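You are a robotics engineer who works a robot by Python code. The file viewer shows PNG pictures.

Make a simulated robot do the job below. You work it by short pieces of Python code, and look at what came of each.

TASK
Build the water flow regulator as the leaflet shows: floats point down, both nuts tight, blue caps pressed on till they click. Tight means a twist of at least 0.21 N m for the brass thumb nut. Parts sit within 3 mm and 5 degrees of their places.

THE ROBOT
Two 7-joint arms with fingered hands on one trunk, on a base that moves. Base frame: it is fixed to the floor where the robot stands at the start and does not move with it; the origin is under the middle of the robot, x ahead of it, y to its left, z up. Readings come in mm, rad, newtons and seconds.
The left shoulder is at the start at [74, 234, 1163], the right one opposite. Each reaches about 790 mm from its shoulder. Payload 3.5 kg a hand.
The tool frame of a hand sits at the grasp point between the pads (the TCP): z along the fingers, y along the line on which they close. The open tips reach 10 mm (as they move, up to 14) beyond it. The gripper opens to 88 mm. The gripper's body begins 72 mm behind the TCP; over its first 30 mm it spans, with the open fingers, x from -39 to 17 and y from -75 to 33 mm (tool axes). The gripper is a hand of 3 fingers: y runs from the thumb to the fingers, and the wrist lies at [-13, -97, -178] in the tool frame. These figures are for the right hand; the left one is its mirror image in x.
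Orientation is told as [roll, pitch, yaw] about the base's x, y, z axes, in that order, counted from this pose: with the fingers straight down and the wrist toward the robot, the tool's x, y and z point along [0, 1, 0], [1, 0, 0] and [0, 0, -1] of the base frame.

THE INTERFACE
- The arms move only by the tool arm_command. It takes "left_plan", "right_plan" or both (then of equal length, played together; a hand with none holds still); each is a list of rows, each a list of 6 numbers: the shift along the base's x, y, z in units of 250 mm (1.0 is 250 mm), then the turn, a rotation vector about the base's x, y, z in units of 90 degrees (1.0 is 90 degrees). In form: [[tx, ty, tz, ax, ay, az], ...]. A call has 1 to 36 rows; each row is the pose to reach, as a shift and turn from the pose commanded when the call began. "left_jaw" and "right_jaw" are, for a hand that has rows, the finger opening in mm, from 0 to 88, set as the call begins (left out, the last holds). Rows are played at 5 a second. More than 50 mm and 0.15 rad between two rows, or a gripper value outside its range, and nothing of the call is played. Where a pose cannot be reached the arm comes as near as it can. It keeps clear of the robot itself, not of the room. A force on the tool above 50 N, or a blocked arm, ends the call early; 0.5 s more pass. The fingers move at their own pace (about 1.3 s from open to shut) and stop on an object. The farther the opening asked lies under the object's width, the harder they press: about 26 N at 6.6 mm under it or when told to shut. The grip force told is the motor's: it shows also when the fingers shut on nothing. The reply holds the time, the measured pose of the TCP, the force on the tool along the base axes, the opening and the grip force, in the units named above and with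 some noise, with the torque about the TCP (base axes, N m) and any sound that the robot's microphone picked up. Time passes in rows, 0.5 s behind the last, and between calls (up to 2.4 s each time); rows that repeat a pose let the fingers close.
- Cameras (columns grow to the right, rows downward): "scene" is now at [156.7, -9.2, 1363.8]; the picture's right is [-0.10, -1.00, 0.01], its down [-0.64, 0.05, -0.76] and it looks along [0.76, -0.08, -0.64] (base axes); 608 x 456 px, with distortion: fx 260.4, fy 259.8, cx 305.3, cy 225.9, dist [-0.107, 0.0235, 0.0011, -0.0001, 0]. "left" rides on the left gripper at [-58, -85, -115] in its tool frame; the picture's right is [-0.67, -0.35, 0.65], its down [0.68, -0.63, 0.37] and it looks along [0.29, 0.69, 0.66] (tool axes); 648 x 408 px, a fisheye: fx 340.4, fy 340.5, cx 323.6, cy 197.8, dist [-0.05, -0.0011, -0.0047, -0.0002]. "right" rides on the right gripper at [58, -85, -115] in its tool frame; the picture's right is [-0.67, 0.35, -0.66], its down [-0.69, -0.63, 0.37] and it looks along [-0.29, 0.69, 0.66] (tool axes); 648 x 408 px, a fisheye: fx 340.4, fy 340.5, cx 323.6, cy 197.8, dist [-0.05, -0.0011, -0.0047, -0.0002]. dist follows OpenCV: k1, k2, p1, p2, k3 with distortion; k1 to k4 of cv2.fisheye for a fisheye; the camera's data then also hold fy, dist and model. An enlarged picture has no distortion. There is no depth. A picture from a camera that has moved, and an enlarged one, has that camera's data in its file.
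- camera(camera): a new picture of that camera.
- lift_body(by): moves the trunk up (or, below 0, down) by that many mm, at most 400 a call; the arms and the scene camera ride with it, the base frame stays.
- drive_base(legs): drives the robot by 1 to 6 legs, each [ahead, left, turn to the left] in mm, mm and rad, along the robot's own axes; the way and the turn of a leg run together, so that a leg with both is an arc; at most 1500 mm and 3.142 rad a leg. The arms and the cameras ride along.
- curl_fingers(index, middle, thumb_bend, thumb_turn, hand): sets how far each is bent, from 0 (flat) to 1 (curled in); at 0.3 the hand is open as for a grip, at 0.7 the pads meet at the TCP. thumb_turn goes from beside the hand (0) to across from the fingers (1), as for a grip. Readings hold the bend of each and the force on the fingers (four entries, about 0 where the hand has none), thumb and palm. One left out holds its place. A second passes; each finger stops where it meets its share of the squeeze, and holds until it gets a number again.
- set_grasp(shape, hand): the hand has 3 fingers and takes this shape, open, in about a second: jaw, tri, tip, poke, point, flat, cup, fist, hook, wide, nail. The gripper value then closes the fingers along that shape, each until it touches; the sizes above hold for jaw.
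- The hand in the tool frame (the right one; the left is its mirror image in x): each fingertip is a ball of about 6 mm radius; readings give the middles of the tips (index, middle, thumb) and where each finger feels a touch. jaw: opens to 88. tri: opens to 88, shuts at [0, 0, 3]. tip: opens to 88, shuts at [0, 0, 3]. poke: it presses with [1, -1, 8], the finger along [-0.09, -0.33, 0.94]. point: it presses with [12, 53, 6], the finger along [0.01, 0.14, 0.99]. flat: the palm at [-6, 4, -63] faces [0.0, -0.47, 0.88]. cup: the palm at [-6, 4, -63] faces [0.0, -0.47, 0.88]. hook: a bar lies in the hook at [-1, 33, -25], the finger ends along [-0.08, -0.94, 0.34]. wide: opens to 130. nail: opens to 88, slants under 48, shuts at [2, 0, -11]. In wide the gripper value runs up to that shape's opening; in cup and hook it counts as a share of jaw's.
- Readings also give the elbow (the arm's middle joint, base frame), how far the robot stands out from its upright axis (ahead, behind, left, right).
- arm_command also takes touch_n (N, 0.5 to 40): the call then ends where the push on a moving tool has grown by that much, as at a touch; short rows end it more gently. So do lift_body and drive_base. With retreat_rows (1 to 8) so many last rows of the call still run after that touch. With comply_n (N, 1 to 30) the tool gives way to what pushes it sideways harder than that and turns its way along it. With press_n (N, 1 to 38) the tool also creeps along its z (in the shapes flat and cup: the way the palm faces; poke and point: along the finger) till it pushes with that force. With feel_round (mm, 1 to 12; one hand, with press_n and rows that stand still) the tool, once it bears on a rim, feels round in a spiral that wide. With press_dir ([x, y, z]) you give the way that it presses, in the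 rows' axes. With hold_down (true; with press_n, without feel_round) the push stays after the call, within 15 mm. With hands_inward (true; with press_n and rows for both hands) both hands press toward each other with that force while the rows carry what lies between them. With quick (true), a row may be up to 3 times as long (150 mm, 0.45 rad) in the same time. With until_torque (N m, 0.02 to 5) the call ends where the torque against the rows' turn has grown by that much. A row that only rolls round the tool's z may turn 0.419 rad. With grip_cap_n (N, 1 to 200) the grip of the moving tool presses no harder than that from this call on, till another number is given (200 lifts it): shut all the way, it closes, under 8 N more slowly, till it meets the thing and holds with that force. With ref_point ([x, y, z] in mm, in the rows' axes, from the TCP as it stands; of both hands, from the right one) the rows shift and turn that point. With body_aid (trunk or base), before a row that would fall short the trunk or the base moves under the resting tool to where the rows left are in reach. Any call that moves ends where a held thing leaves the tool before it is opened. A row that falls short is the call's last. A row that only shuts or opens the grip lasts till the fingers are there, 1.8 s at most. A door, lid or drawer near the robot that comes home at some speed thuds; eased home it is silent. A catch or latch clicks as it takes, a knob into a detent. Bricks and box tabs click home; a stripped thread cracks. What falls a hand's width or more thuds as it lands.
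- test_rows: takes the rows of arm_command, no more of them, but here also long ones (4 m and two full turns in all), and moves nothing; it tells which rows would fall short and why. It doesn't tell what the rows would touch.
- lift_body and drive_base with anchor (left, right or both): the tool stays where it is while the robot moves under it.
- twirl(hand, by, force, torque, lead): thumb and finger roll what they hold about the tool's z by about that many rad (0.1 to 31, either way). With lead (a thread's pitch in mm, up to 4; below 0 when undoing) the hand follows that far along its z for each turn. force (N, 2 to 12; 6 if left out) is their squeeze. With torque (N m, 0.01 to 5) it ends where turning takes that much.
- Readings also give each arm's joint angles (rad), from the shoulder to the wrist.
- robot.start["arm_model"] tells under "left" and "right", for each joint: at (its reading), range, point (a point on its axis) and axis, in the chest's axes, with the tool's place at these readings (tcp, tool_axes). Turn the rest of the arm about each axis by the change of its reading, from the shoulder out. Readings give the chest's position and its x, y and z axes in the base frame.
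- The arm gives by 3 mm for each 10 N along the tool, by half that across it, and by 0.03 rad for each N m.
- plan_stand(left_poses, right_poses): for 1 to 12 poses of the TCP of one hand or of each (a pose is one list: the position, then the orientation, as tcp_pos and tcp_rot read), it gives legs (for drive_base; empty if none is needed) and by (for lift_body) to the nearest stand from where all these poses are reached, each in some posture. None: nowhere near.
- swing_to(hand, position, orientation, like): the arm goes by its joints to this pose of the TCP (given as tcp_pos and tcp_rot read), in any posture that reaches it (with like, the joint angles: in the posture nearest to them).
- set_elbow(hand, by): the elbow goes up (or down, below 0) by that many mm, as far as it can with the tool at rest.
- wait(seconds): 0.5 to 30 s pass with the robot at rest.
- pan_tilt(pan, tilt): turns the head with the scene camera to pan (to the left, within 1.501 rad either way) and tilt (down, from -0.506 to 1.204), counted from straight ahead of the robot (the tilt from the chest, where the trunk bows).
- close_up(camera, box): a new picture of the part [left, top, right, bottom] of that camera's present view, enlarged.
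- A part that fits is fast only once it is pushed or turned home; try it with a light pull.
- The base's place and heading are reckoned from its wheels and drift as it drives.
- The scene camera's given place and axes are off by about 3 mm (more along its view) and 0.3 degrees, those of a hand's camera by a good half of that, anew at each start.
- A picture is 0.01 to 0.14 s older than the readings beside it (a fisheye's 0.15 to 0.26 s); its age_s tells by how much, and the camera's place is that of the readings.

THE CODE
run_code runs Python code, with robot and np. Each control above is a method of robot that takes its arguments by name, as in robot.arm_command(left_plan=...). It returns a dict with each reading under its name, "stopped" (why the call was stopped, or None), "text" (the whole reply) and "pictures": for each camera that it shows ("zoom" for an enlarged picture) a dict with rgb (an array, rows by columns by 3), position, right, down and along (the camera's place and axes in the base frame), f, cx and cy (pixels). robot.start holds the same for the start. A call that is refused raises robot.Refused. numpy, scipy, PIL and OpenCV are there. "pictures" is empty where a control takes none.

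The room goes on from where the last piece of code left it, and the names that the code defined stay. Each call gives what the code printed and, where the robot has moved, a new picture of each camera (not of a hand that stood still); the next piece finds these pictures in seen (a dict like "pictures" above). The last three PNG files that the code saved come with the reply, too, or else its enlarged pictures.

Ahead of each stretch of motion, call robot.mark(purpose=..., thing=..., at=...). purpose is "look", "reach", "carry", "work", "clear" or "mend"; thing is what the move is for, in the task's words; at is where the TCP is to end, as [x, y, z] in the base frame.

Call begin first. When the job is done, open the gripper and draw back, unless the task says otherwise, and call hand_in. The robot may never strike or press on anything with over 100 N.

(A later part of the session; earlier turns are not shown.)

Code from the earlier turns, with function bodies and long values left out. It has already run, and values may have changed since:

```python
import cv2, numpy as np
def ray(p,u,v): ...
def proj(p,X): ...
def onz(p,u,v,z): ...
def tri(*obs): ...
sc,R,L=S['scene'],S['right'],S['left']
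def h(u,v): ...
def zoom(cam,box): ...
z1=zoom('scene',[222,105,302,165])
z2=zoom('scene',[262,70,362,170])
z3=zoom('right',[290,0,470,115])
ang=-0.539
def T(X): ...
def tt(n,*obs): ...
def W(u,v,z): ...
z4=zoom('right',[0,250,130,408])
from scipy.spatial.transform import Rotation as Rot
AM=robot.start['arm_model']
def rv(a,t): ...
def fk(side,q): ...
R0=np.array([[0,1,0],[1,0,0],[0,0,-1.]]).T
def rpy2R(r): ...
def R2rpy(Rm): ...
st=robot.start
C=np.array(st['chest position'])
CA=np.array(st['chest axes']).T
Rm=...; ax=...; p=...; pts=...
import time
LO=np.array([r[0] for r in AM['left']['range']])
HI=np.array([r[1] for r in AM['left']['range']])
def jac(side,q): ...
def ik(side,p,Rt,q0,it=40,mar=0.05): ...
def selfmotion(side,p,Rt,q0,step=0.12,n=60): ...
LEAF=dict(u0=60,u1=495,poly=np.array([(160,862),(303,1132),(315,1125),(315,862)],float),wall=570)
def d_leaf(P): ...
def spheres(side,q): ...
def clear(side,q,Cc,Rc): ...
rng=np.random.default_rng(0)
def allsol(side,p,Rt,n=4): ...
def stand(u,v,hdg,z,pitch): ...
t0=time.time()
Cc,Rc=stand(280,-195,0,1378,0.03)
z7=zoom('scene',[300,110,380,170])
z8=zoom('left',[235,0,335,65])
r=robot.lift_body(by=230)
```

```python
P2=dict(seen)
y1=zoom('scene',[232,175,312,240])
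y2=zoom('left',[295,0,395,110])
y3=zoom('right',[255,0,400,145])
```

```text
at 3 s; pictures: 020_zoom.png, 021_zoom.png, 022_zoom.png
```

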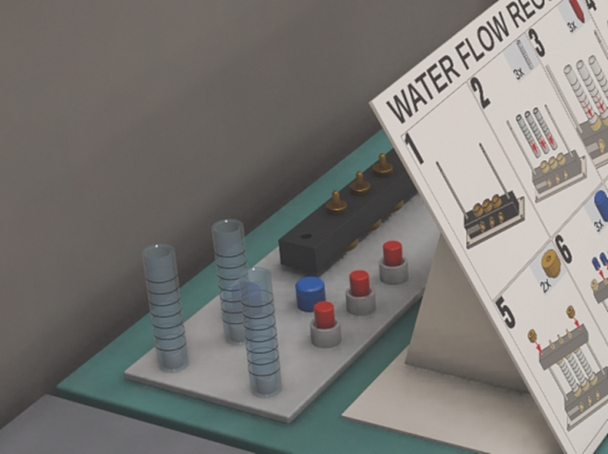

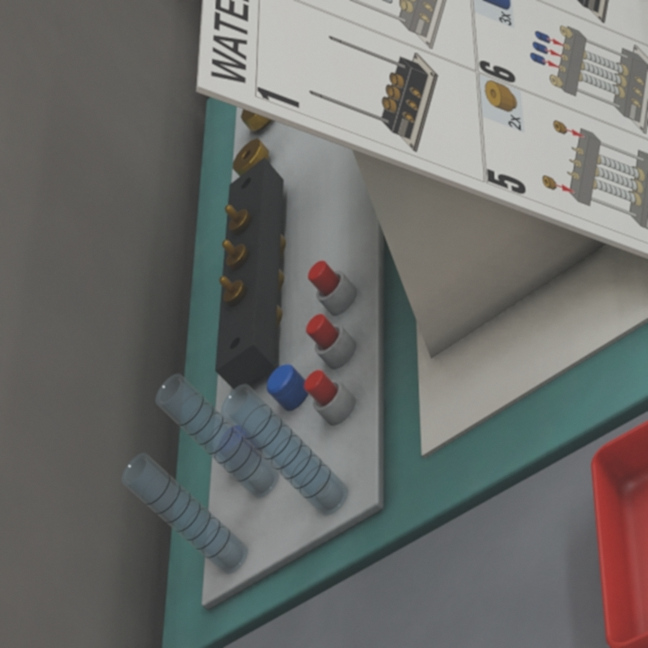

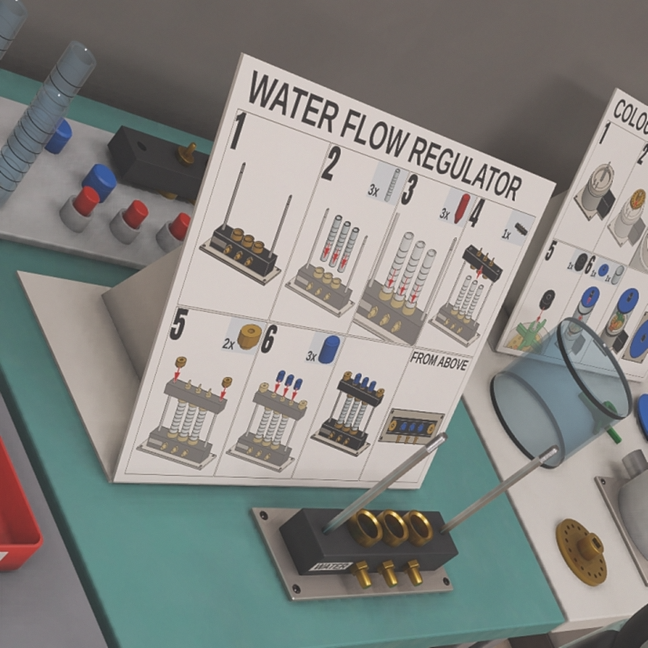

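```python
tt('leaf TL',(z2,147,131),(y1,369,103),(y2,196,91),(y3,241,54))
tt('leaf TR',(z2,339,44),(z3,503,105),(y3,557,183))
tt('leaf BL',(z2,302,446),(z3,115,363),(y3,113,483),(z7,98,438))
tt('leaf BR',(z2,436,296),(z3,351,412),(y3,418,488))
tt('foot corner',(z2,130,411),(z3,19,165),(y1,342,415),(y2,423,455),(y3,17,272),(z8,538,301),(z1,379,416))
tt('wedge corner',(z1,459,364),(z3,91,200),(y1,406,362),(y2,432,357),(y3,103,292),(z8,560,173))
tt('rod1 top',(z2,449,208),(z3,428,321),(y3,443,435),(z7,343,39))
tt('rod2 top',(z2,503,160),(z3,503,355),(y3,553,450))
tt('plate h1',(z2,392,386),(z3,236,412),(y3,265,516),(z7,243,337))
tt('plate h2',(z2,455,399),(z3,269,483),(y3,296,589),(z7,354,359))
tt('plate h3',(z2,517,319),(z3,380,493),(y3,444,581),(z7,457,227))
tt('fl1',(z1,358,289),(z3,82,98),(y1,323,306),(y2,315,378),(y3,91,194),(z8,401,208))
tt('fl2',(z1,402,260),(z3,121,119),(y1,359,275),(y2,317,323),(y3,140,206),(z8,412,138))
tt('fl3',(z1,443,232),(z3,160,139),(y1,392,245),(y2,319,269),(z8,423,71))
tt('sp1',(z1,374,172),(z3,162,73),(y1,336,191),(y2,223,277),(y3,192,144),(z8,303,100))
tt('sp3',(z1,431,138),(y1,382,154),(y2,228,207),(z8,321,12))
tt('hole1',(z1,336,222),(y1,306,236),(y2,235,343),(z8,316,188))
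tt('tubeA',(z1,148,199),(y1,158,250),(y2,135,468),(z8,138,326))
tt('tubeB',(z1,235,176),(y1,227,226),(y2,170,389),(z8,190,217))
tt('tubeC',(z1,269,222),(y1,256,273),(y2,237,400),(z8,262,207),(y3,82,50))
tt('cap1',(z1,342,273),(y1,310,285),(y2,281,377),(z8,370,228),(y3,104,173))
tt('trayc1',(z1,112,368),(y1,124,376),(y2,202,604),(z8,260,542))
tt('trayc2',(z1,313,415),(y1,290,418),(y2,381,507),(z8,483,376))
tt('benchback',(z1,28,384),(y1,57,386),(z8,208,640))
print(T(onz(y2,250,153,882)),T(onz(y2,253,117,882)),T(onz(y2,247,184,902)))
print(T(onz(P2['scene'],350,200,0)))
```

```text
leaf TL [1192.   -9. 1122.] [  69.  310. 1122.] [4.4, 3.38, 4.37, 3.58]
leaf TR [1554. -223. 1125.] [ 490.  313. 1125.] [0.73, 2.32, 2.62]
leaf BL [1133. -143.  851.] [ 87. 166. 851.] [2.85, 1.7, 3.96, 1.84]
leaf BR [1495. -355.  857.] [507. 170. 857.] [5.12, 2.07, 3.67]
foot corner [1209.   24.  860.] [ 67. 348. 860.] [4.92, 0.65, 2.24, 3.25, 3.29, 5.75, 4.95]
wedge corner [1274.  -27.  864.] [149. 338. 864.] [5.48, 1.29, 2.81, 1.35, 2.74, 4.21]
rod1 top [1253. -294. 1035.] [ 268.   98. 1035.] [2.48, 1.96, 3.5, 2.5]
rod2 top [1394. -385. 1039.] [ 436.   92. 1039.] [5.23, 1.38, 3.86]
plate h1 [1250. -250.  857.] [243. 134. 857.] [0.05, 0.68, 3.49, 2.82]
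plate h2 [1214. -313.  856.] [245.  61. 856.] [2.64, 2.59, 3.25, 2.94]
plate h3 [1403. -429.  863.] [466.  58. 863.] [2.99, 2.23, 3.88, 3.01]
fl1 [1300.   34.  903.] [140. 402. 903.] [5.53, 1.43, 4.07, 2.84, 3.53, 4.89]
fl2 [1345.    6.  903.] [193. 402. 903.] [5.57, 1.97, 3.28, 2.42, 3.42, 5.06]
fl3 [1385.  -22.  906.] [242. 399. 906.] [5.75, 2.52, 3.04, 2.87, 5.03]
sp1 [1459.   23.  921.] [282. 475. 921.] [6.09, 2.22, 3.08, 3.4, 2.51, 5.07]
sp3 [1508.  -17.  929.] [345. 466. 929.] [5.57, 1.94, 3.54, 5.37]
hole1 [1399.   50.  911.] [217. 468. 911.] [5.36, 1.09, 4.01, 4.29]
tubeA [1267.  151.  976.] [ 52. 487. 976.] [5.46, 2.45, 4.51, 4.99]
tubeB [1296.  102.  977.] [102. 460. 977.] [5.14, 2.19, 4.23, 4.86]
tubeC [1248.   81.  974.] [ 71. 416. 974.] [10.05, 9.67, 6.71, 8.81, 30.1]
cap1 [1356.   46.  891.] [182. 442. 891.] [5.26, 3.76, 2.95, 3.8, 2.88]
trayc1 [1256.  187.  878.] [ 24. 512. 878.] [5.46, 3.78, 6.47, 4.81]
trayc2 [1190.   63.  871.] [ 31. 371. 871.] [4.16, 0.36, 2.47, 4.17]
benchback [1245.  237.  873.] [-12. 549. 873.] [4.43, 2.34, 4.13]
[496.183 493.299 882.   ] [542.262 492.191 882.   ] [416.996 476.014 902.   ]
[2320.023  562.018    0.   ]
at 3 s; pictures: none, as the robot has not moved
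```

```python
LEAF=dict(u0=65,u1=497,poly=np.array([(160,862),(305,1130),(317,1124),(325,1000),(340,862)],float),wall=575)
HS=[((-13,-75,-149),48),((-13,-50,-115),45),((-11,-20,-90),45),((58,-85,-115),28),((-2,15,-60),25),((0,-40,-60),22),((0,30,-25),15),((0,-30,-25),12)]
HC=np.array([c for c,r in HS],float)*[-1,1,1];HR=np.array([r for c,r in HS])
def quick(Sh,P,Rt,hdg):
    Wr=P+Rt@np.array([13,-97,-178]);d=Wr-Sh;D=np.linalg.norm(d)
    if D>578 or D<262: return -99,None
    n=d/D;a=(303**2-287**2+D*D)/(2*D);rad=np.sqrt(303**2-a*a)
    e1=np.array([0,0,1.])-n[2]*n;e1/=np.linalg.norm(e1);e2=np.cross(n,e1)
    H=P+HC@Rt.T;ch=min((d_leaf(H)-HR).min(),(LEAF['wall']-H[:,1]-HR).min())
    ph=np.radians(np.arange(-120,121,15));E=Sh+a*n+rad*(np.cos(ph)[:,None]*e1+np.sin(ph)[:,None]*e2)
    fl=Rt@np.array([0,0.6,0.8]);ok=((Wr-E)/287)@fl>np.cos(np.radians(112))
    t=np.linspace(0,1,10);F=E[:,None]*(1-t)[None,:,None]+Wr*t[None,:,None];rr=58-8*t
    c=np.minimum(d_leaf(F.reshape(-1,3)).reshape(len(E),-1),LEAF['wall']-F[:,:,1])-rr
    t=np.linspace(0,1,6);F=Sh*(1-t)[None,:,None]+E[:,None]*t[None,:,None]
    c2=d_leaf(F.reshape(-1,3)).reshape(len(E),-1)-60
    c=np.minimum(np.minimum(c.min(1),c2.min(1)),ch);c[~ok]=-99
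    i=c.argmax();return c[i],np.degrees(ph[i])
parts=dict(tA=(55,492,955),tB=(107,466,955),tC=(58,408,955),f1=(143,405,892),f3=(247,403,892),blk=(315,478,895),n1=(480,490,877),n2=(530,490,877),c1=(185,447,880),c2=(150,490,880),p1=(320,95,1010),p3=(390,95,1010),r1=(268,95,1035),r2=(440,95,1035))
YA=np.arange(-180,180,15);RY=[rpy2R([0,0,np.radians(y)]) for y in YA]
for us in (-50,0,50,100,150,200,250,300,350):
  for vs in (20,55):
    Sh=np.array([us,vs,1390.]);s=f'{us} {vs}: '
    for k,P in parts.items():
        idx=range(len(YA)) if k!='blk' else [list(YA).index(90),list(YA).index(-90)]
        cs=[(quick(Sh,np.array(P,float),RY[i],0)[0],YA[i]) for i in idx];c=max(cs)
        s+=f'{k} {c[0]:.0f}@{c[1]}  '
    print(s)
```

```text
-50 20: tA 47@150  tB 47@165  tC 57@-15  f1 41@-30  f3 16@-15  blk -99@90  n1 -99@165  n2 -99@165  c1 25@0  c2 39@30  p1 118@165  p3 118@165  r1 130@165  r2 130@15  
-50 55: tA 47@150  tB 47@165  tC 57@-15  f1 41@-30  f3 39@-30  blk -21@90  n1 -99@165  n2 -99@165  c1 40@-15  c2 40@30  p1 118@165  p3 118@165  r1 130@165  r2 130@15  
0 20: tA 47@150  tB 47@165  tC 57@-15  f1 41@-30  f3 27@-30  blk -22@90  n1 -99@165  n2 -99@165  c1 30@0  c2 36@30  p1 118@165  p3 118@165  r1 130@165  r2 130@165  
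0 55: tA 47@150  tB 47@165  tC 57@-15  f1 41@-30  f3 39@-30  blk -7@90  n1 -99@165  n2 -99@165  c1 40@-15  c2 40@30  p1 118@165  p3 118@165  r1 130@165  r2 130@165  
50 20: tA 47@150  tB 47@165  tC 57@-15  f1 41@-30  f3 36@-30  blk -10@90  n1 -99@165  n2 -99@165  c1 33@0  c2 35@15  p1 118@165  p3 118@165  r1 130@165  r2 130@165  
50 55: tA 47@150  tB 47@165  tC 57@-15  f1 41@-30  f3 39@-30  blk 1@90  n1 -99@165  n2 -99@165  c1 40@-15  c2 40@30  p1 118@165  p3 118@165  r1 130@165  r2 130@165  
100 20: tA 47@150  tB 47@165  tC 57@-15  f1 41@-30  f3 39@-30  blk -5@90  n1 -99@165  n2 -99@165  c1 34@0  c2 33@15  p1 118@165  p3 118@165  r1 130@165  r2 130@165  
100 55: tA 47@150  tB 47@165  tC 57@-15  f1 41@-30  f3 39@-30  blk 4@90  n1 -99@165  n2 -99@165  c1 40@-15  c2 40@30  p1 118@165  p3 118@165  r1 130@165  r2 130@165  
150 20: tA 47@150  tB 47@165  tC 57@-15  f1 40@-30  f3 39@-30  blk -2@90  n1 -99@165  n2 -99@165  c1 32@0  c2 28@30  p1 118@165  p3 118@165  r1 130@165  r2 130@165  
150 55: tA 47@150  tB 47@165  tC 57@-15  f1 41@-30  f3 39@-30  blk 6@90  n1 20@30  n2 -99@165  c1 40@-15  c2 40@30  p1 118@165  p3 118@165  r1 130@165  r2 130@165  
200 20: tA 47@150  tB 47@165  tC 57@-15  f1 34@-135  f3 39@-30  blk -1@90  n1 4@45  n2 -99@165  c1 28@0  c2 25@150  p1 118@165  p3 118@165  r1 85@-150  r2 130@165  
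200 55: tA 47@150  tB 47@165  tC 57@-15  f1 41@-30  f3 39@-30  blk 7@90  n1 35@30  n2 20@30  c1 40@-15  c2 40@30  p1 118@165  p3 118@165  r1 -99@165  r2 130@165  
250 20: tA 47@150  tB 47@165  tC 57@-15  f1 34@-135  f3 39@-30  blk -0@90  n1 20@30  n2 4@45  c1 27@-180  c2 25@150  p1 103@-180  p3 118@165  r1 -99@165  r2 130@165  
250 55: tA 47@150  tB 47@165  tC 57@-15  f1 41@-30  f3 39@-30  blk 8@90  n1 40@30  n2 35@30  c1 40@-180  c2 38@150  p1 103@-180  p3 118@165  r1 -99@165  r2 130@165  
300 20: tA 47@150  tB 47@165  tC 45@15  f1 34@-135  f3 34@-30  blk 0@90  n1 26@30  n2 20@30  c1 27@-180  c2 24@150  p1 77@-90  p3 118@165  r1 -99@165  r2 130@165  
300 55: tA 47@150  tB 47@165  tC 57@-15  f1 36@-30  f3 39@-30  blk 8@90  n1 40@30  n2 40@30  c1 41@-180  c2 37@150  p1 -99@165  p3 118@165  r1 -99@165  r2 130@165  
350 20: tA 47@150  tB 47@165  tC 41@-150  f1 34@-135  f3 32@-135  blk -0@90  n1 31@15  n2 26@30  c1 25@-180  c2 23@165  p1 105@-30  p3 77@-90  r1 128@0  r2 118@-180  
350 55: tA 47@150  tB 47@165  tC 41@-150  f1 34@-135  f3 39@-30  blk 8@90  n1 40@30  n2 40@30  c1 40@-180  c2 35@150  p1 -99@165  p3 -99@165  r1 -99@165  r2 98@-165
at 3 s; pictures: none, as the robot has not moved
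```

```python
def arc_leg(dx,dy,th):
    if abs(th)<1e-6: return [float(dx),float(dy),0.]
    Vm=np.array([[np.sin(th),-(1-np.cos(th))],[1-np.cos(th),np.sin(th)]])/th
    a,l=np.linalg.solve(Vm,[dx,dy]);return [float(a),float(l),float(th)]
x,y,hd=r['robot x, y, heading']
p0=np.array([x,y,0]);print(T(p0))
p1=W(-700,-280,0);p2=W(-230,-240,0)
d=rv([0,0,1],-hd)@(p1-p0);leg1=arc_leg(d[0],d[1],ang-hd)
d=rv([0,0,1],-ang)@(p2-p1);leg2=[float(d[0]),float(d[1]),0.]
print(leg1,leg2)
robot.mark(purpose='look',thing='regulator base and leaflet',at=[422,154,1338])
robot.pan_tilt(pan=0.85,tilt=0.98)
robot.mark(purpose='reach',thing='bench with the water flow regulator',at=list(W(190,-86,1338)))
r=robot.drive_base(legs=[leg1,leg2])
print(r['text'])
```

```text
[-956.595 -296.192    0.   ]
[254.68557343215878, -53.613262497232405, -0.541] [470.0, 39.99999999999999, 0.0]
time: 9.8
left_tcp_pos: [1093.6, -425.0, 1340.8]
left_tcp_rot: [-0.004, -0.003, -0.549]
left_ft_force: [0.4, 0.1, 0.5]
left_ft_torque: [-0.01, 0.03, -0.04]
left_gripper_width: 87.7
left_gripper_force: 0.1
left_shape: jaw
left_bend: [0.3, 0.3, 0.3, 0.97]
left_finger forces: [0.0, 0.0, 0.0, 0.0, 0.0, 0.0]
left_fingertips: [[-5.5, 49.7, 2.4], [9.4, 50.1, 3.5], [0.3, -50.3, 1.1]]
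left_joint angles: [1.744, 1.237, -1.285, 2.183, 1.869, -1.693, 1.89]
left_elbow: [1079.3, -81.5, 1508.7]
right_tcp_pos: [890.9, -742.3, 1370.9]
right_tcp_rot: [-0.002, -0.003, -0.549]
right_ft_force: [0.2, -0.2, -0.2]
right_ft_torque: [-0.02, 0.03, -0.02]
right_gripper_width: 87.3
right_gripper_force: 0.1
right_shape: jaw
right_bend: [0.3, 0.3, 0.3, 0.97]
right_finger forces: [0.0, 0.0, 0.1, 0.1, 0.1, 0.0]
right_fingertips: [[5.2, 49.0, 2.6], [-9.4, 50.2, 2.7], [-0.2, -49.2, 1.0]]
right_joint angles: [1.576, 1.438, -1.037, 2.183, -2.241, 1.756, -2.543]
right_elbow: [557.0, -842.1, 1489.6]
trunk travel left (down, up): [-454.0, 1.0]
robot x, y, heading: [652.6, -341.1, -0.549]
stands out: [483.0, 253.0, 502.0, 545.0]
chest position: [631.0, -320.7, 1379.5]
chest axes: [[0.8521, -0.5233, 0.0004], [0.5233, 0.8521, 0.0005], [-0.0006, -0.0002, 1.0]]
head pan, tilt: [0.85, 0.979]
at 10 s; pictures: scene, right, left
```

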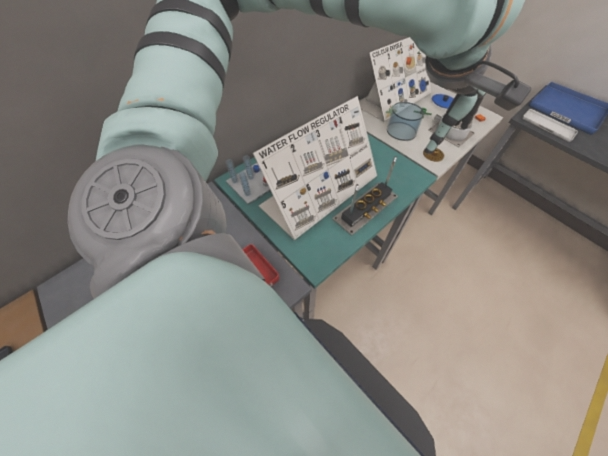

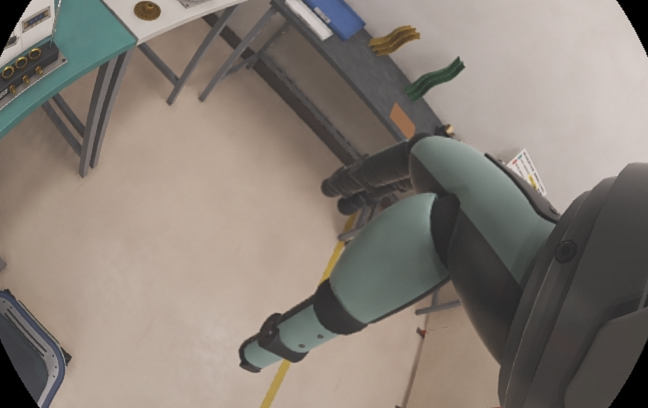

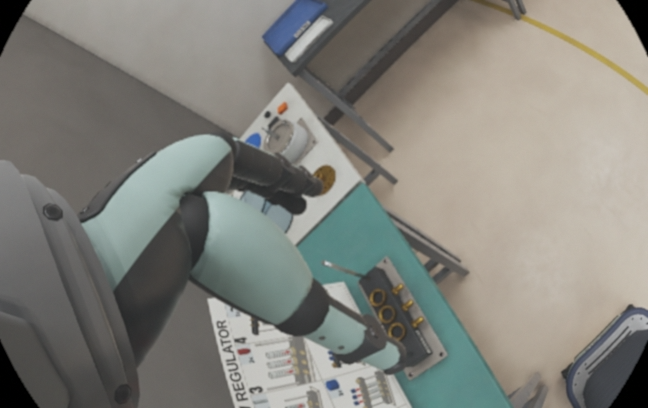

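```python
P3=dict(seen);r3=r
x1=zoom('scene',[250,110,335,200])
x2=zoom('scene',[300,95,380,175])
x3=zoom('scene',[275,155,380,240])
```

```text
at 10 s; pictures: 026_zoom.png, 027_zoom.png, 028_zoom.png
```

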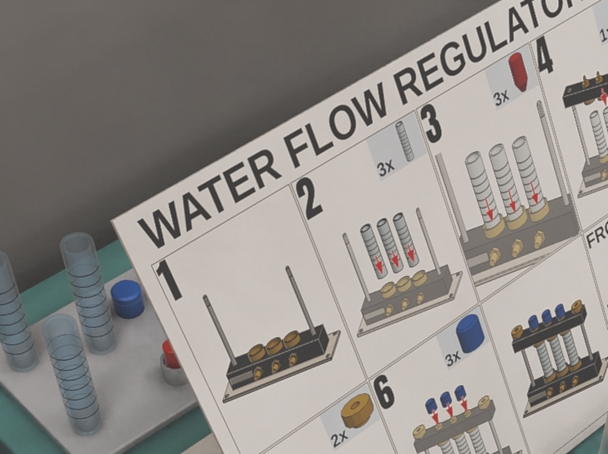

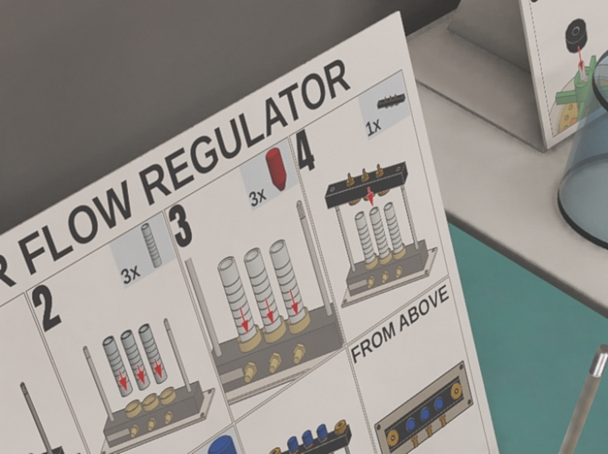

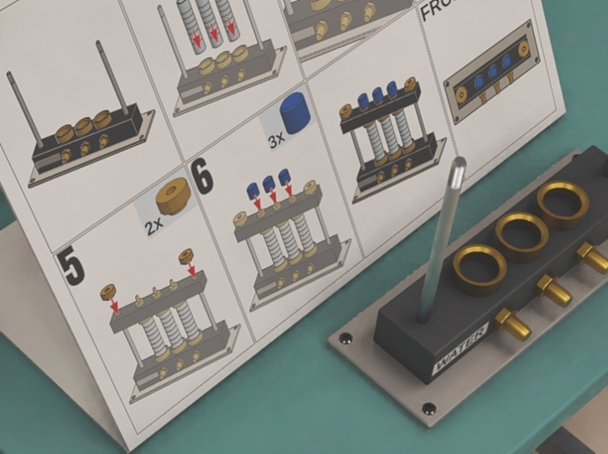

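```python
x4=zoom('left',[205,280,405,408])
x5=zoom('scene',[290,130,440,300])
x6=zoom('left',[470,290,648,408])
```

```text
at 10 s; pictures: 029_zoom.png, 030_zoom.png, 031_zoom.png
```

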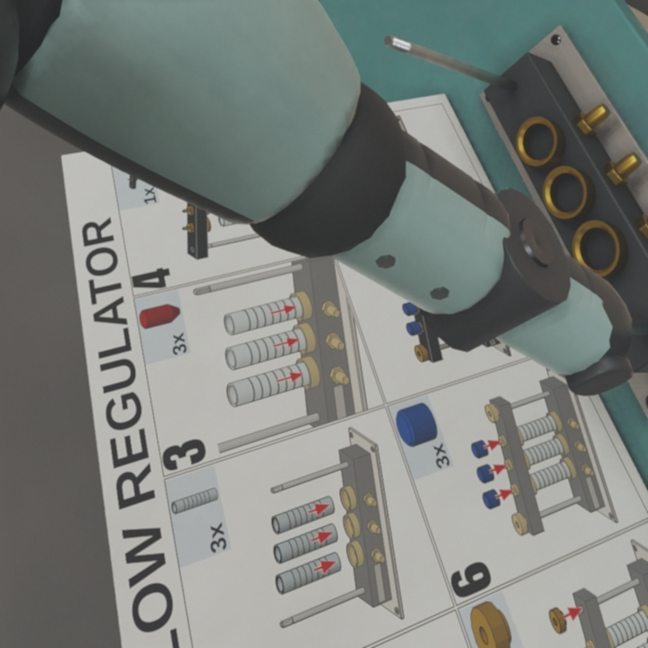

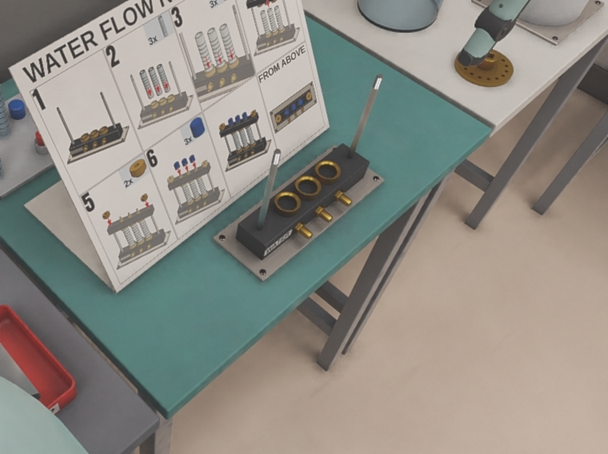

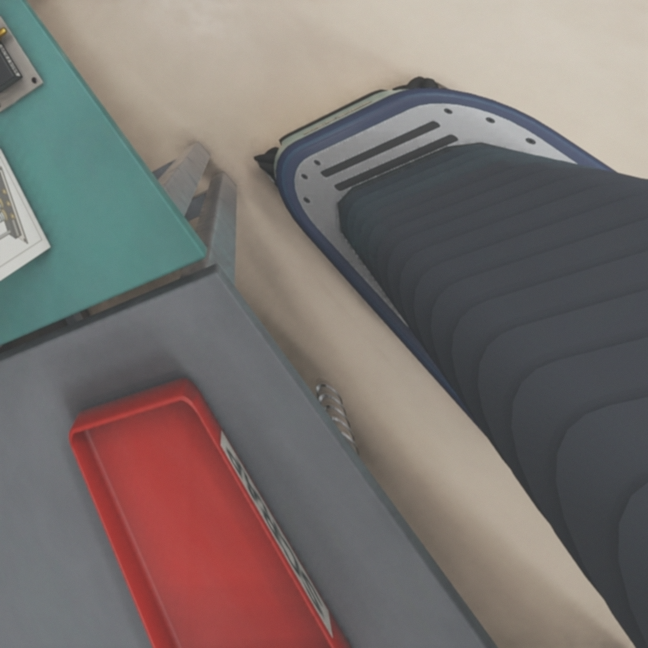

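```python
tt('rod2 top',(x5,380,76),(x4,388,40))
tt('h3',(x5,377,179),(x4,556,40))
tt('h2',(x5,263,271),(x6,34,80))
tt('sock3',(x3,562,200),(x4,537,141))
tt('sock2',(x3,522,232),(x4,565,192))
tt('sock1',(x3,480,266),(x4,597,247))
tt('leafTR',(x2,400,11),(x4,62,156))
tt('leafBL',(x5,118,293),(x6,51,246))
tt('teal FL',(x5,168,413),(x6,206,254))
tt('teal FR',(x5,493,128),(P3['left'],362,181),(P3['right'],137,40))
print('legs',T(onz(x5,327,370,0)),T(onz(x5,317,362,0)),T(onz(x6,198,141,0)),T(onz(x6,211,155,0)),T(onz(x6,225,172,0)),T(onz(x6,236,185,0)))
print('base',[T(onz(x6,*p,z)).round(0) for p,z in [((255,158),0),((255,158),60),((277,185),200),((300,228),200),((450,405),200),((340,205),200),((355,250),200)]])
print('robot',T([*r3['robot x, y, heading'][:2],0]),T(r3['chest position']))
print('coil',tt('coil',(sc,*h(555,692)),(R,*h(217,403))))
for z in (200,400,600,800): print(z,[T(onz(x6,*p,z)).round(0) for p in [(470,425),(550,530),(635,645)]])
```

```text
rod2 top [1412. -398. 1023.] [ 458.   89. 1023.] [0.76, 0.76]
h3 [1403. -444.  856.] [474.  46. 856.] [0.88, 0.88]
h2 [1199. -321.  862.] [235.  47. 862.] [1.08, 1.08]
sock3 [1358. -371.  899.] [398.  85. 899.] [1.42, 1.42]
sock2 [1322. -350.  901.] [356.  84. 901.] [1.08, 1.08]
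sock1 [1287. -330.  900.] [315.  84. 900.] [1.14, 1.14]
leafTR [1576. -230. 1114.] [ 513.  318. 1114.] [1.53, 1.53]
leafBL [1114. -153.  862.] [ 76. 147. 862.] [0.09, 0.09]
teal FL [ 985. -256.  852.] [ 19.  -8. 852.] [0.92, 0.92]
teal FR [1558. -604.  855.] [689. -12. 855.] [4.15, 5.22, 1.89]
legs [640.48   23.682   0.   ] [638.76   55.271   0.   ] [67.835 26.809  0.   ] [32.764 24.936  0.   ] [-6.071 26.312  0.   ] [-34.555  26.743   0.   ]
base [array([ -8., -55.,   0.]), array([ -3., -59.,  60.]), array([-39., -64., 200.]), array([-102.,  -39.,  200.]), array([-319.,  -27.,  200.]), array([ -96., -126.,  200.]), array([-151.,  -87.,  200.])]
robot [-223.082 -251.221    0.   ] [-252.091 -244.8   1379.5  ]
coil [777.  59.  30.] [-322.  156.   30.] [0.96, 0.96]
coil [776.59   58.825  30.026]
200 [array([-339.,  -30.,  200.]), array([-425.,  -15.,  200.]), array([-500.,   -0.,  200.])]
400 [array([-267.,  -50.,  400.]), array([-339.,  -38.,  400.]), array([-403.,  -25.,  400.])]
600 [array([-195.,  -70.,  600.]), array([-253.,  -60.,  600.]), array([-305.,  -50.,  600.])]
800 [array([-123.,  -90.,  800.]), array([-167.,  -82.,  800.]), array([-207.,  -74.,  800.])]
at 10 s; pictures: none, as the robot has not moved
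```

```python
O=np.array([985,-256,0.]); ang=-0.546
U=np.array([np.cos(ang),np.sin(ang),0]);V=np.array([-np.sin(ang),np.cos(ang),0])
x,y,hd=r3['robot x, y, heading'];p0=np.array([x,y,0]);print(T(p0))
d=rv([0,0,1],-hd)@(W(25,-200,0)-p0);leg=arc_leg(d[0],d[1],ang-hd);print(leg)
robot.mark(purpose='reach',thing='working stand beside the regulator bench',at=list(W(445,-46,1340)))
r=robot.drive_base(legs=[leg])
print(r['text']);print(T([*r['robot x, y, heading'][:2],0]),T(r['chest position']),T(r['left_tcp_pos']))
```

```text
[-239.882 -245.334    0.   ]
[264.8135194987477, 45.730798651814915, 0.0030000000000000027]
time: 12.4
left_tcp_pos: [1352.0, -526.3, 1337.8]
left_tcp_rot: [-0.004, 0.006, -0.546]
left_ft_force: [0.1, -0.3, -0.1]
left_ft_torque: [0.02, -0.02, -0.01]
left_gripper_width: 87.7
left_gripper_force: 0.1
left_shape: jaw
left_bend: [0.3, 0.3, 0.3, 0.97]
left_finger forces: [0.1, 0.1, 0.1, 0.0, 0.0, 0.0]
left_fingertips: [[-5.5, 49.7, 2.4], [9.4, 50.1, 3.5], [0.3, -50.3, 1.1]]
left_joint angles: [1.742, 1.236, -1.285, 2.18, 1.869, -1.693, 1.89]
left_elbow: [1328.8, -178.1, 1508.1]
right_tcp_pos: [1150.4, -843.3, 1368.7]
right_tcp_rot: [-0.001, 0.003, -0.547]
right_ft_force: [0.8, -0.2, 0.8]
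right_ft_torque: [-0.04, -0.04, 0.0]
right_gripper_width: 87.3
right_gripper_force: 0.1
right_shape: jaw
right_bend: [0.3, 0.3, 0.3, 0.97]
right_finger forces: [0.0, 0.1, 0.0, 0.0, 0.0, 0.0]
right_fingertips: [[5.2, 49.0, 2.6], [-9.4, 50.2, 2.7], [-0.2, -49.2, 1.0]]
right_joint angles: [1.576, 1.436, -1.037, 2.182, -2.241, 1.756, -2.543]
right_elbow: [812.7, -942.4, 1489.9]
trunk travel left (down, up): [-454.0, 1.0]
robot x, y, heading: [907.0, -435.2, -0.547]
stands out: [490.0, 265.0, 502.0, 544.0]
chest position: [887.2, -423.8, 1379.4]
chest axes: [[0.8542, -0.5199, -0.0045], [0.5199, 0.8543, -0.0001], [0.0039, -0.0022, 1.0]]
head pan, tilt: [0.85, 0.979]
[  26.394 -193.649    0.   ] [   3.553 -194.188 1379.4  ] [ 454.001  -40.427 1337.8  ]
at 12 s; pictures: scene, right, left
```

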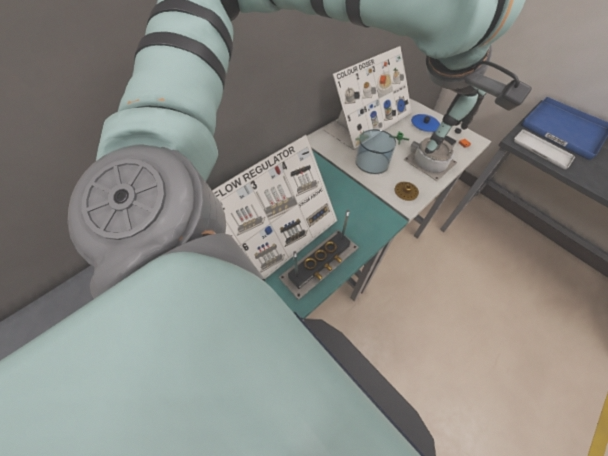

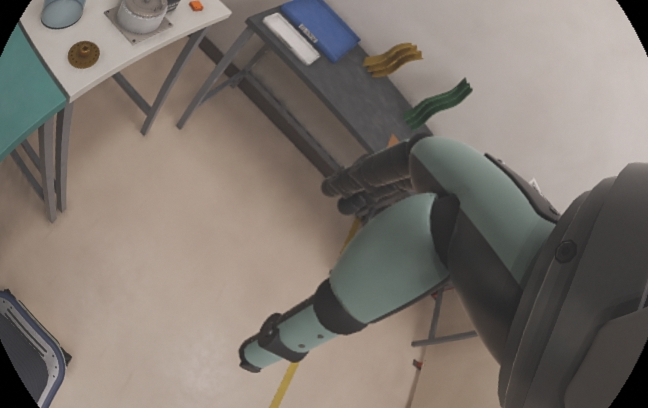

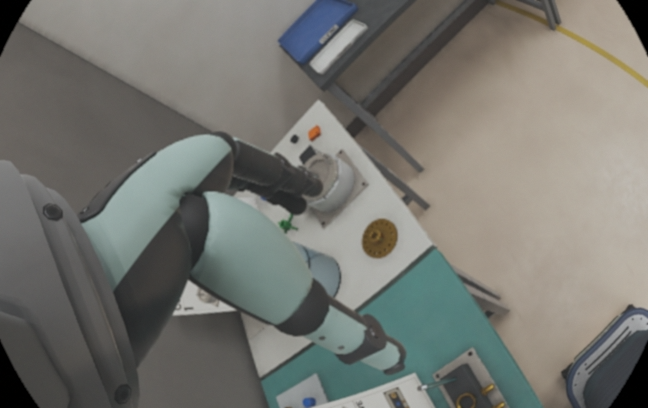

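```python
P4=dict(seen);r4=r
def hb(p,u,v):
    o,rr=ray(p,u,v);return T(o)[:2],np.array([rr@U,rr@V])/np.hypot(rr@U,rr@V)
Ls=[hb(sc,*h(716,60)),hb(P2['scene'],353,60),hb(P4['left'],120,74),hb(P3['left'],120,74),hb(P4['scene'],441,95)]
for o,d in Ls: print(o,d,[ (o+d*(uu-o[0])/d[0]).round(0) for uu in (2000,2050,2100)])
print([T(onz(P4['right'],*p,0)).round(0) for p in [(200,50),(260,108),(320,150)]])
w1=zoom('scene',[275,200,370,305])
w2=zoom('left',[230,300,400,408])
w3=zoom('left',[0,0,300,200])
```

```text
[-836.029 -219.196] [0.961 0.278] [array([2000.,  602.]), array([2050.,  616.]), array([2100.,  631.])]
[-899.474 -257.864] [0.959 0.285] [array([2000.,  603.]), array([2050.,  618.]), array([2100.,  633.])]
[369.541 -99.587] [0.934 0.358] [array([2000.,  525.]), array([2050.,  544.]), array([2100.,  563.])]
[  96.913 -147.173] [0.936 0.353] [array([2000.,  571.]), array([2050.,  590.]), array([2100.,  609.])]
[  71.152 -140.594] [0.941 0.339] [array([2000.,  556.]), array([2050.,  574.]), array([2100.,  592.])]
[array([2056.,  295.,    0.]), array([2078., -291.,    0.]), array([2231., -799.,    0.])]
at 12 s; pictures: 034_zoom.png, 035_zoom.png, 036_zoom.png
```

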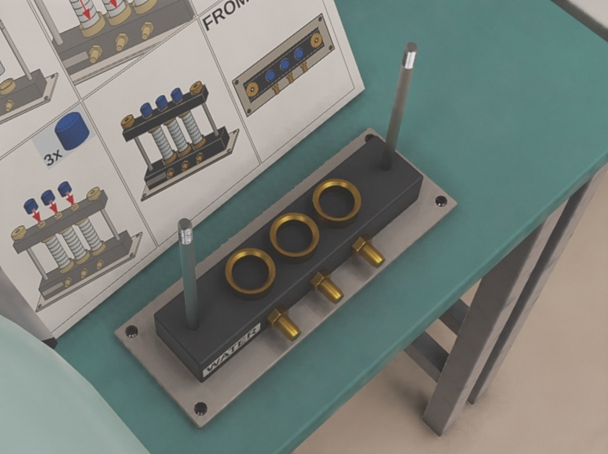

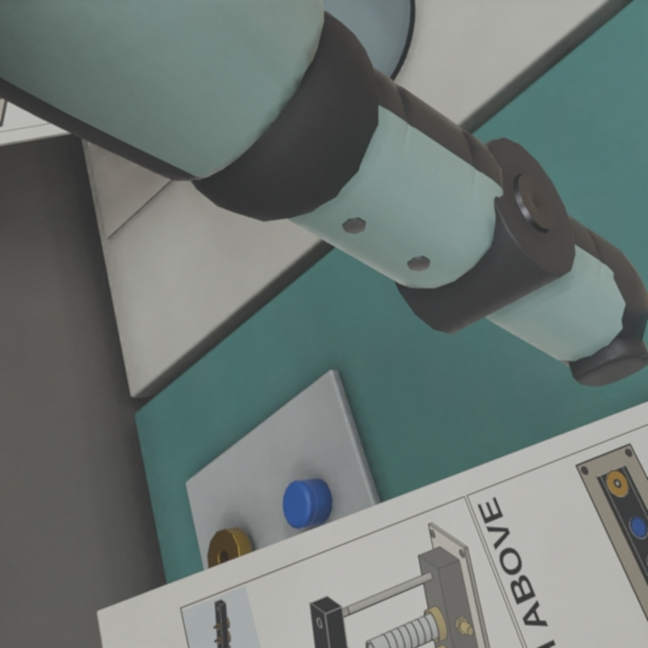

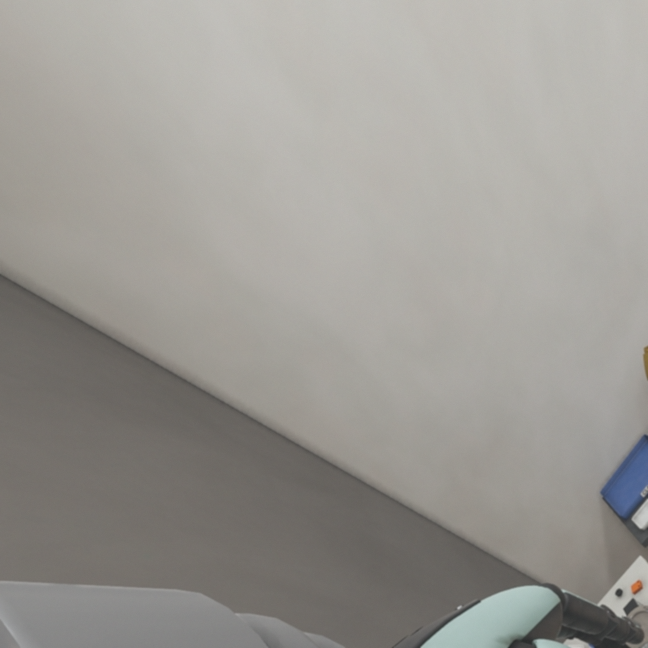

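```python
from scipy.interpolate import CubicSpline, PchipInterpolator
RT=rv([0,0,1],ang)
last=r
def WP(P): return W(*P)
def RW(yaw,tx=0,ty=0):
    "tool rotation in base frame: yaw (deg, bench frame), then tilts about the tool's own x,y"
    return RT@rpy2R([0,0,np.radians(yaw)])@rv([1,0,0],np.radians(tx))@rv([0,1,0],np.radians(ty))
def cur(side='left',rr=None):
    rr=rr or last
    return np.array(rr[side+'_tcp_pos']),rpy2R(rr[side+'_tcp_rot'])
def path(wps,side='left',step=45,astep=0.14,start=None,ease=True):
    "wps: list of (P in bench frame, R in base frame or None); smooth rows"
    p0,R0_=start or cur(side)
    Ps=[p0];Vs=[np.zeros(3)]
    for P,Rm in wps:
        Ps.append(WP(P));Vs.append(Vs[-1] if Rm is None else Rot.from_matrix(Rm@R0_.T).as_rotvec())
    Ps=np.array(Ps)-p0;Vs=np.array(Vs);X=np.c_[Ps,Vs]
    seg=np.maximum(np.maximum(np.linalg.norm(np.diff(Ps,axis=0),axis=1)/step,np.linalg.norm(np.diff(Vs,axis=0),axis=1)/astep),1e-3)
    s=np.r_[0,np.cumsum(seg)]
    Xb=np.c_[Ps@RT,Vs]
    f=PchipInterpolator(s,Xb) if len(s)>2 else (lambda t:np.outer(t/s[-1],Xb[1]))
    ts=np.linspace(0,s[-1],600);Y=f(ts)
    c=np.r_[0,np.cumsum(np.maximum(np.linalg.norm(np.diff(Y[:,:3],axis=0),axis=1)/step,np.linalg.norm(np.diff(Y[:,3:],axis=0),axis=1)/astep))]
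    n=max(1,int(np.ceil(c[-1]+(1 if ease and c[-1]>2 else 0))))
    w=np.ones(n)
    if ease and c[-1]>2: w[0]=w[-1]=0.5
    cs=np.cumsum(w)/w.sum()*c[-1]
    Y=f(np.interp(cs,c,ts))
    return [[float(a) for a in np.r_[RT@y[:3]/250,y[3:]/(np.pi/2)]] for y in Y]
def armT(rr=None,side='left'):
    rr=rr or last
    Cc=T(rr['chest position']);Rc=RT.T@np.array(rr['chest axes']).T
    return Cc,Rc
def rep(rr,side='left'):
    global last
    last=rr
    p,Rm=cur(side,rr);e=np.degrees(R2rpy(RT.T@Rm))
    Cc,Rc=armT(rr);q=rr[side+'_joint angles']
    print('t',rr['time'],'stop:',rr['stopped'],'| TCP',T(p).round(1),'rpy',e.round(1),'| F',(RT.T@np.array(rr[side+'_ft_force'])).round(1),'Tq',(RT.T@np.array(rr[side+'_ft_torque'])).round(3),'| w',rr[side+'_gripper_width'],'g',rr[side+'_gripper_force'])
    print('   elbow',T(rr[side+'_elbow']).round(0),'q',q,'clear(leaf,wall)',np.round(clear(side,q,Cc,Rc)),'chest',Cc.round(1))
    known=('time','left_','right_','trunk','robot x','stands','chest','head pan')
    ex=[l for l in rr['text'].split('\n') if not l.startswith(known)]
    if ex: print('   ',ex)
    return rr
rows=path([((330,250,1300),RW(5)),((55,455,1200),RW(20))])
print(len(rows));print(robot.test_rows(left_plan=rows)['text'])
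rep(r4);
```

```text
17
every row is in reach
left fingertips at the last pose, as now bent (base frame): [[1311.0, 92.0, 1201.0], [1315.0, 106.0, 1200.0], [1215.0, 116.0, 1201.0]]
t 12.4 stop: None | TCP [ 454.   -40.4 1337.8] rpy [-0.2  0.3 -0. ] | F [ 0.2 -0.2 -0.1] Tq [ 0.027 -0.007 -0.01 ] | w 87.7 g 0.1
   elbow [ 253.  245. 1508.] q [1.742, 1.236, -1.285, 2.18, 1.869, -1.693, 1.89] clear(leaf,wall) [304. 272.] chest [   3.6 -194.2 1379.4]
at 12 s; pictures: scene
```

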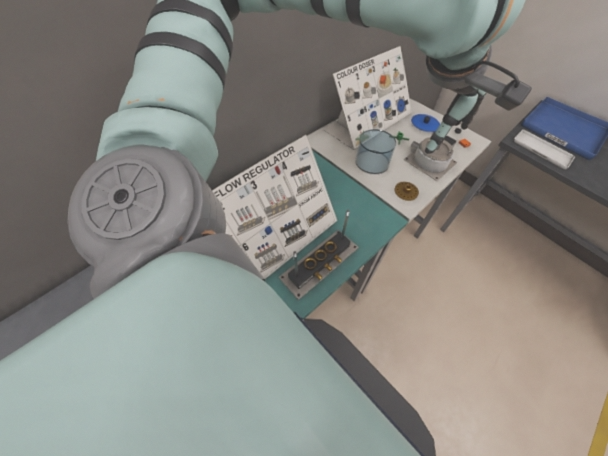

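```python
robot.mark(purpose='reach',thing='first tube',at=list(W(55,455,1200)))
r=rep(robot.arm_command(left_plan=rows,left_jaw=56))
print(r['left_fingertips'])
```

```text
t 16.9 stop: None | TCP [  50.9  456.3 1202.4] rpy [-0.2 -0.3 20. ] | F [-0.5  0.1  0.2] Tq [-0.004  0.045  0.02 ] | w 57.0 g 0.0
   elbow [-111.  232. 1187.] q [-0.517, 0.613, 1.592, 1.871, 2.128, -2.391, 0.354] clear(leaf,wall) [138.  71.] chest [  -4.2 -193.3 1378.5]
    ["left joints allow a turn about the tool's z of: [1.047, -1.92]"]
[[-5.3, 34.0, 3.7], [8.9, 34.2, 2.8], [0.3, -33.4, 2.6]]
at 17 s; pictures: scene, right, left
```

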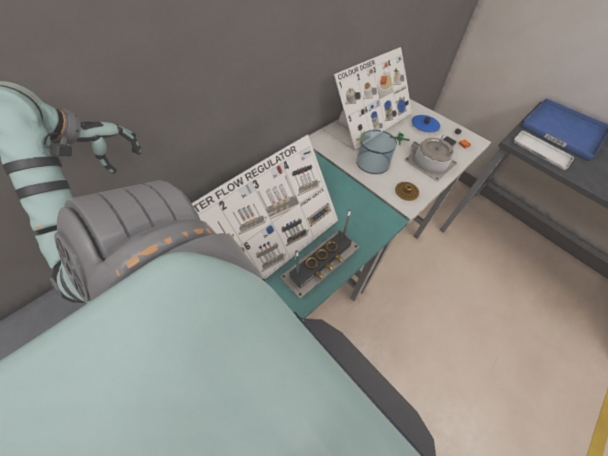

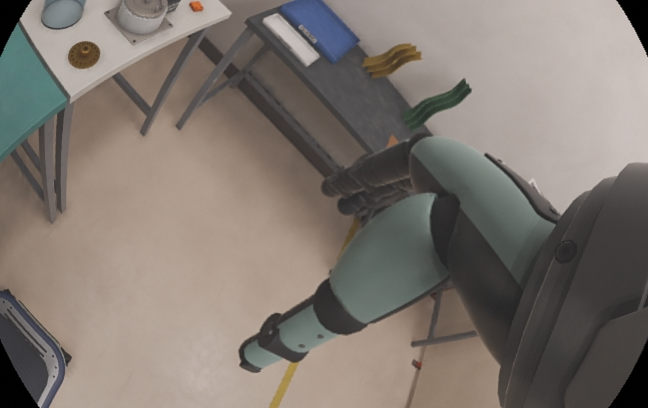

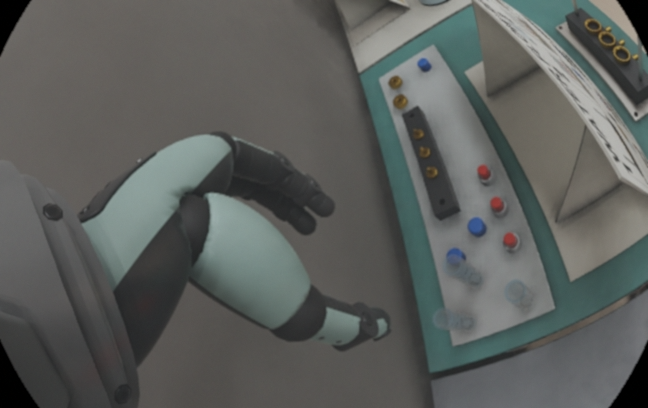

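```python
P5=dict(seen);r5=r
a1=zoom('left',[420,225,560,365])
a2=zoom('left',[400,140,540,280])
a3=zoom('left',[365,35,495,165])
```

```text
at 17 s; pictures: 041_zoom.png, 042_zoom.png, 043_zoom.png
```

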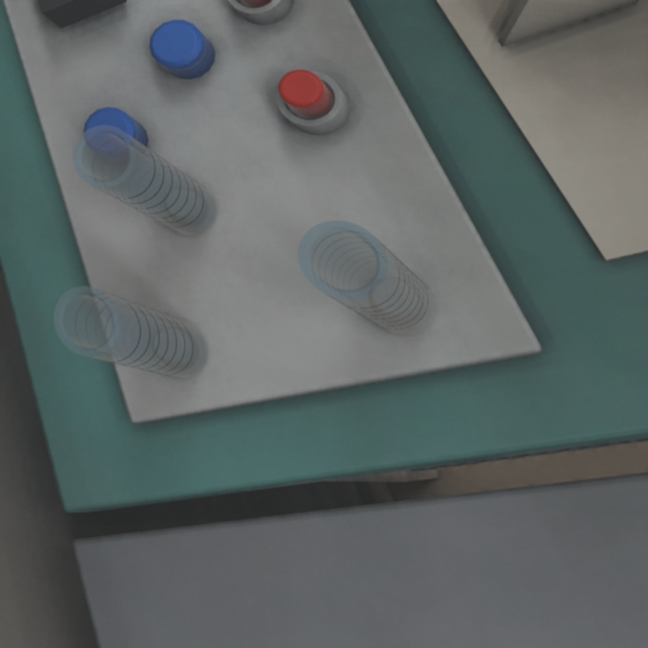

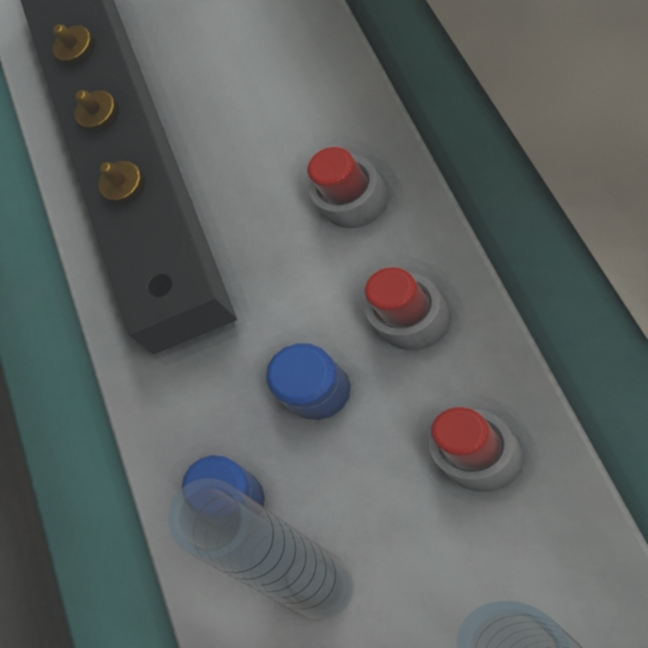

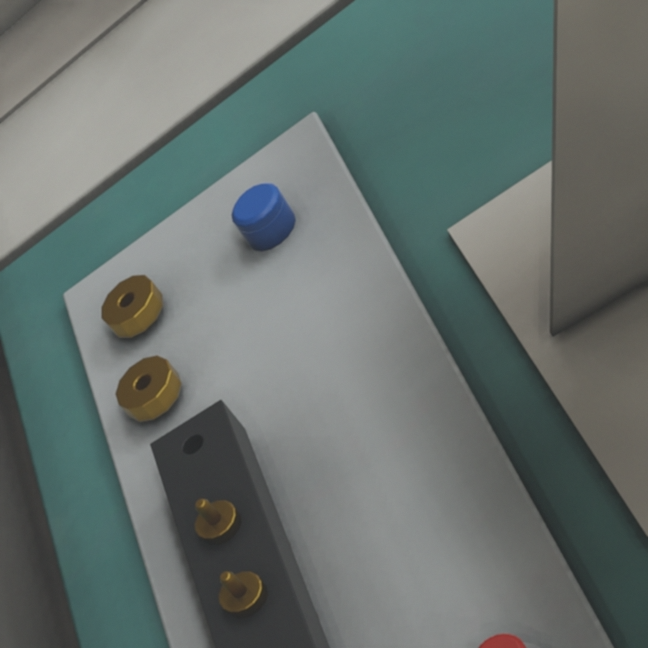

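```python
a4=zoom('left',[548,0,648,125])
a5=zoom('left',[455,0,648,290])
a6=zoom('scene',[0,60,170,310])
```

```text
at 17 s; pictures: 044_zoom.png, 045_zoom.png, 046_zoom.png
```

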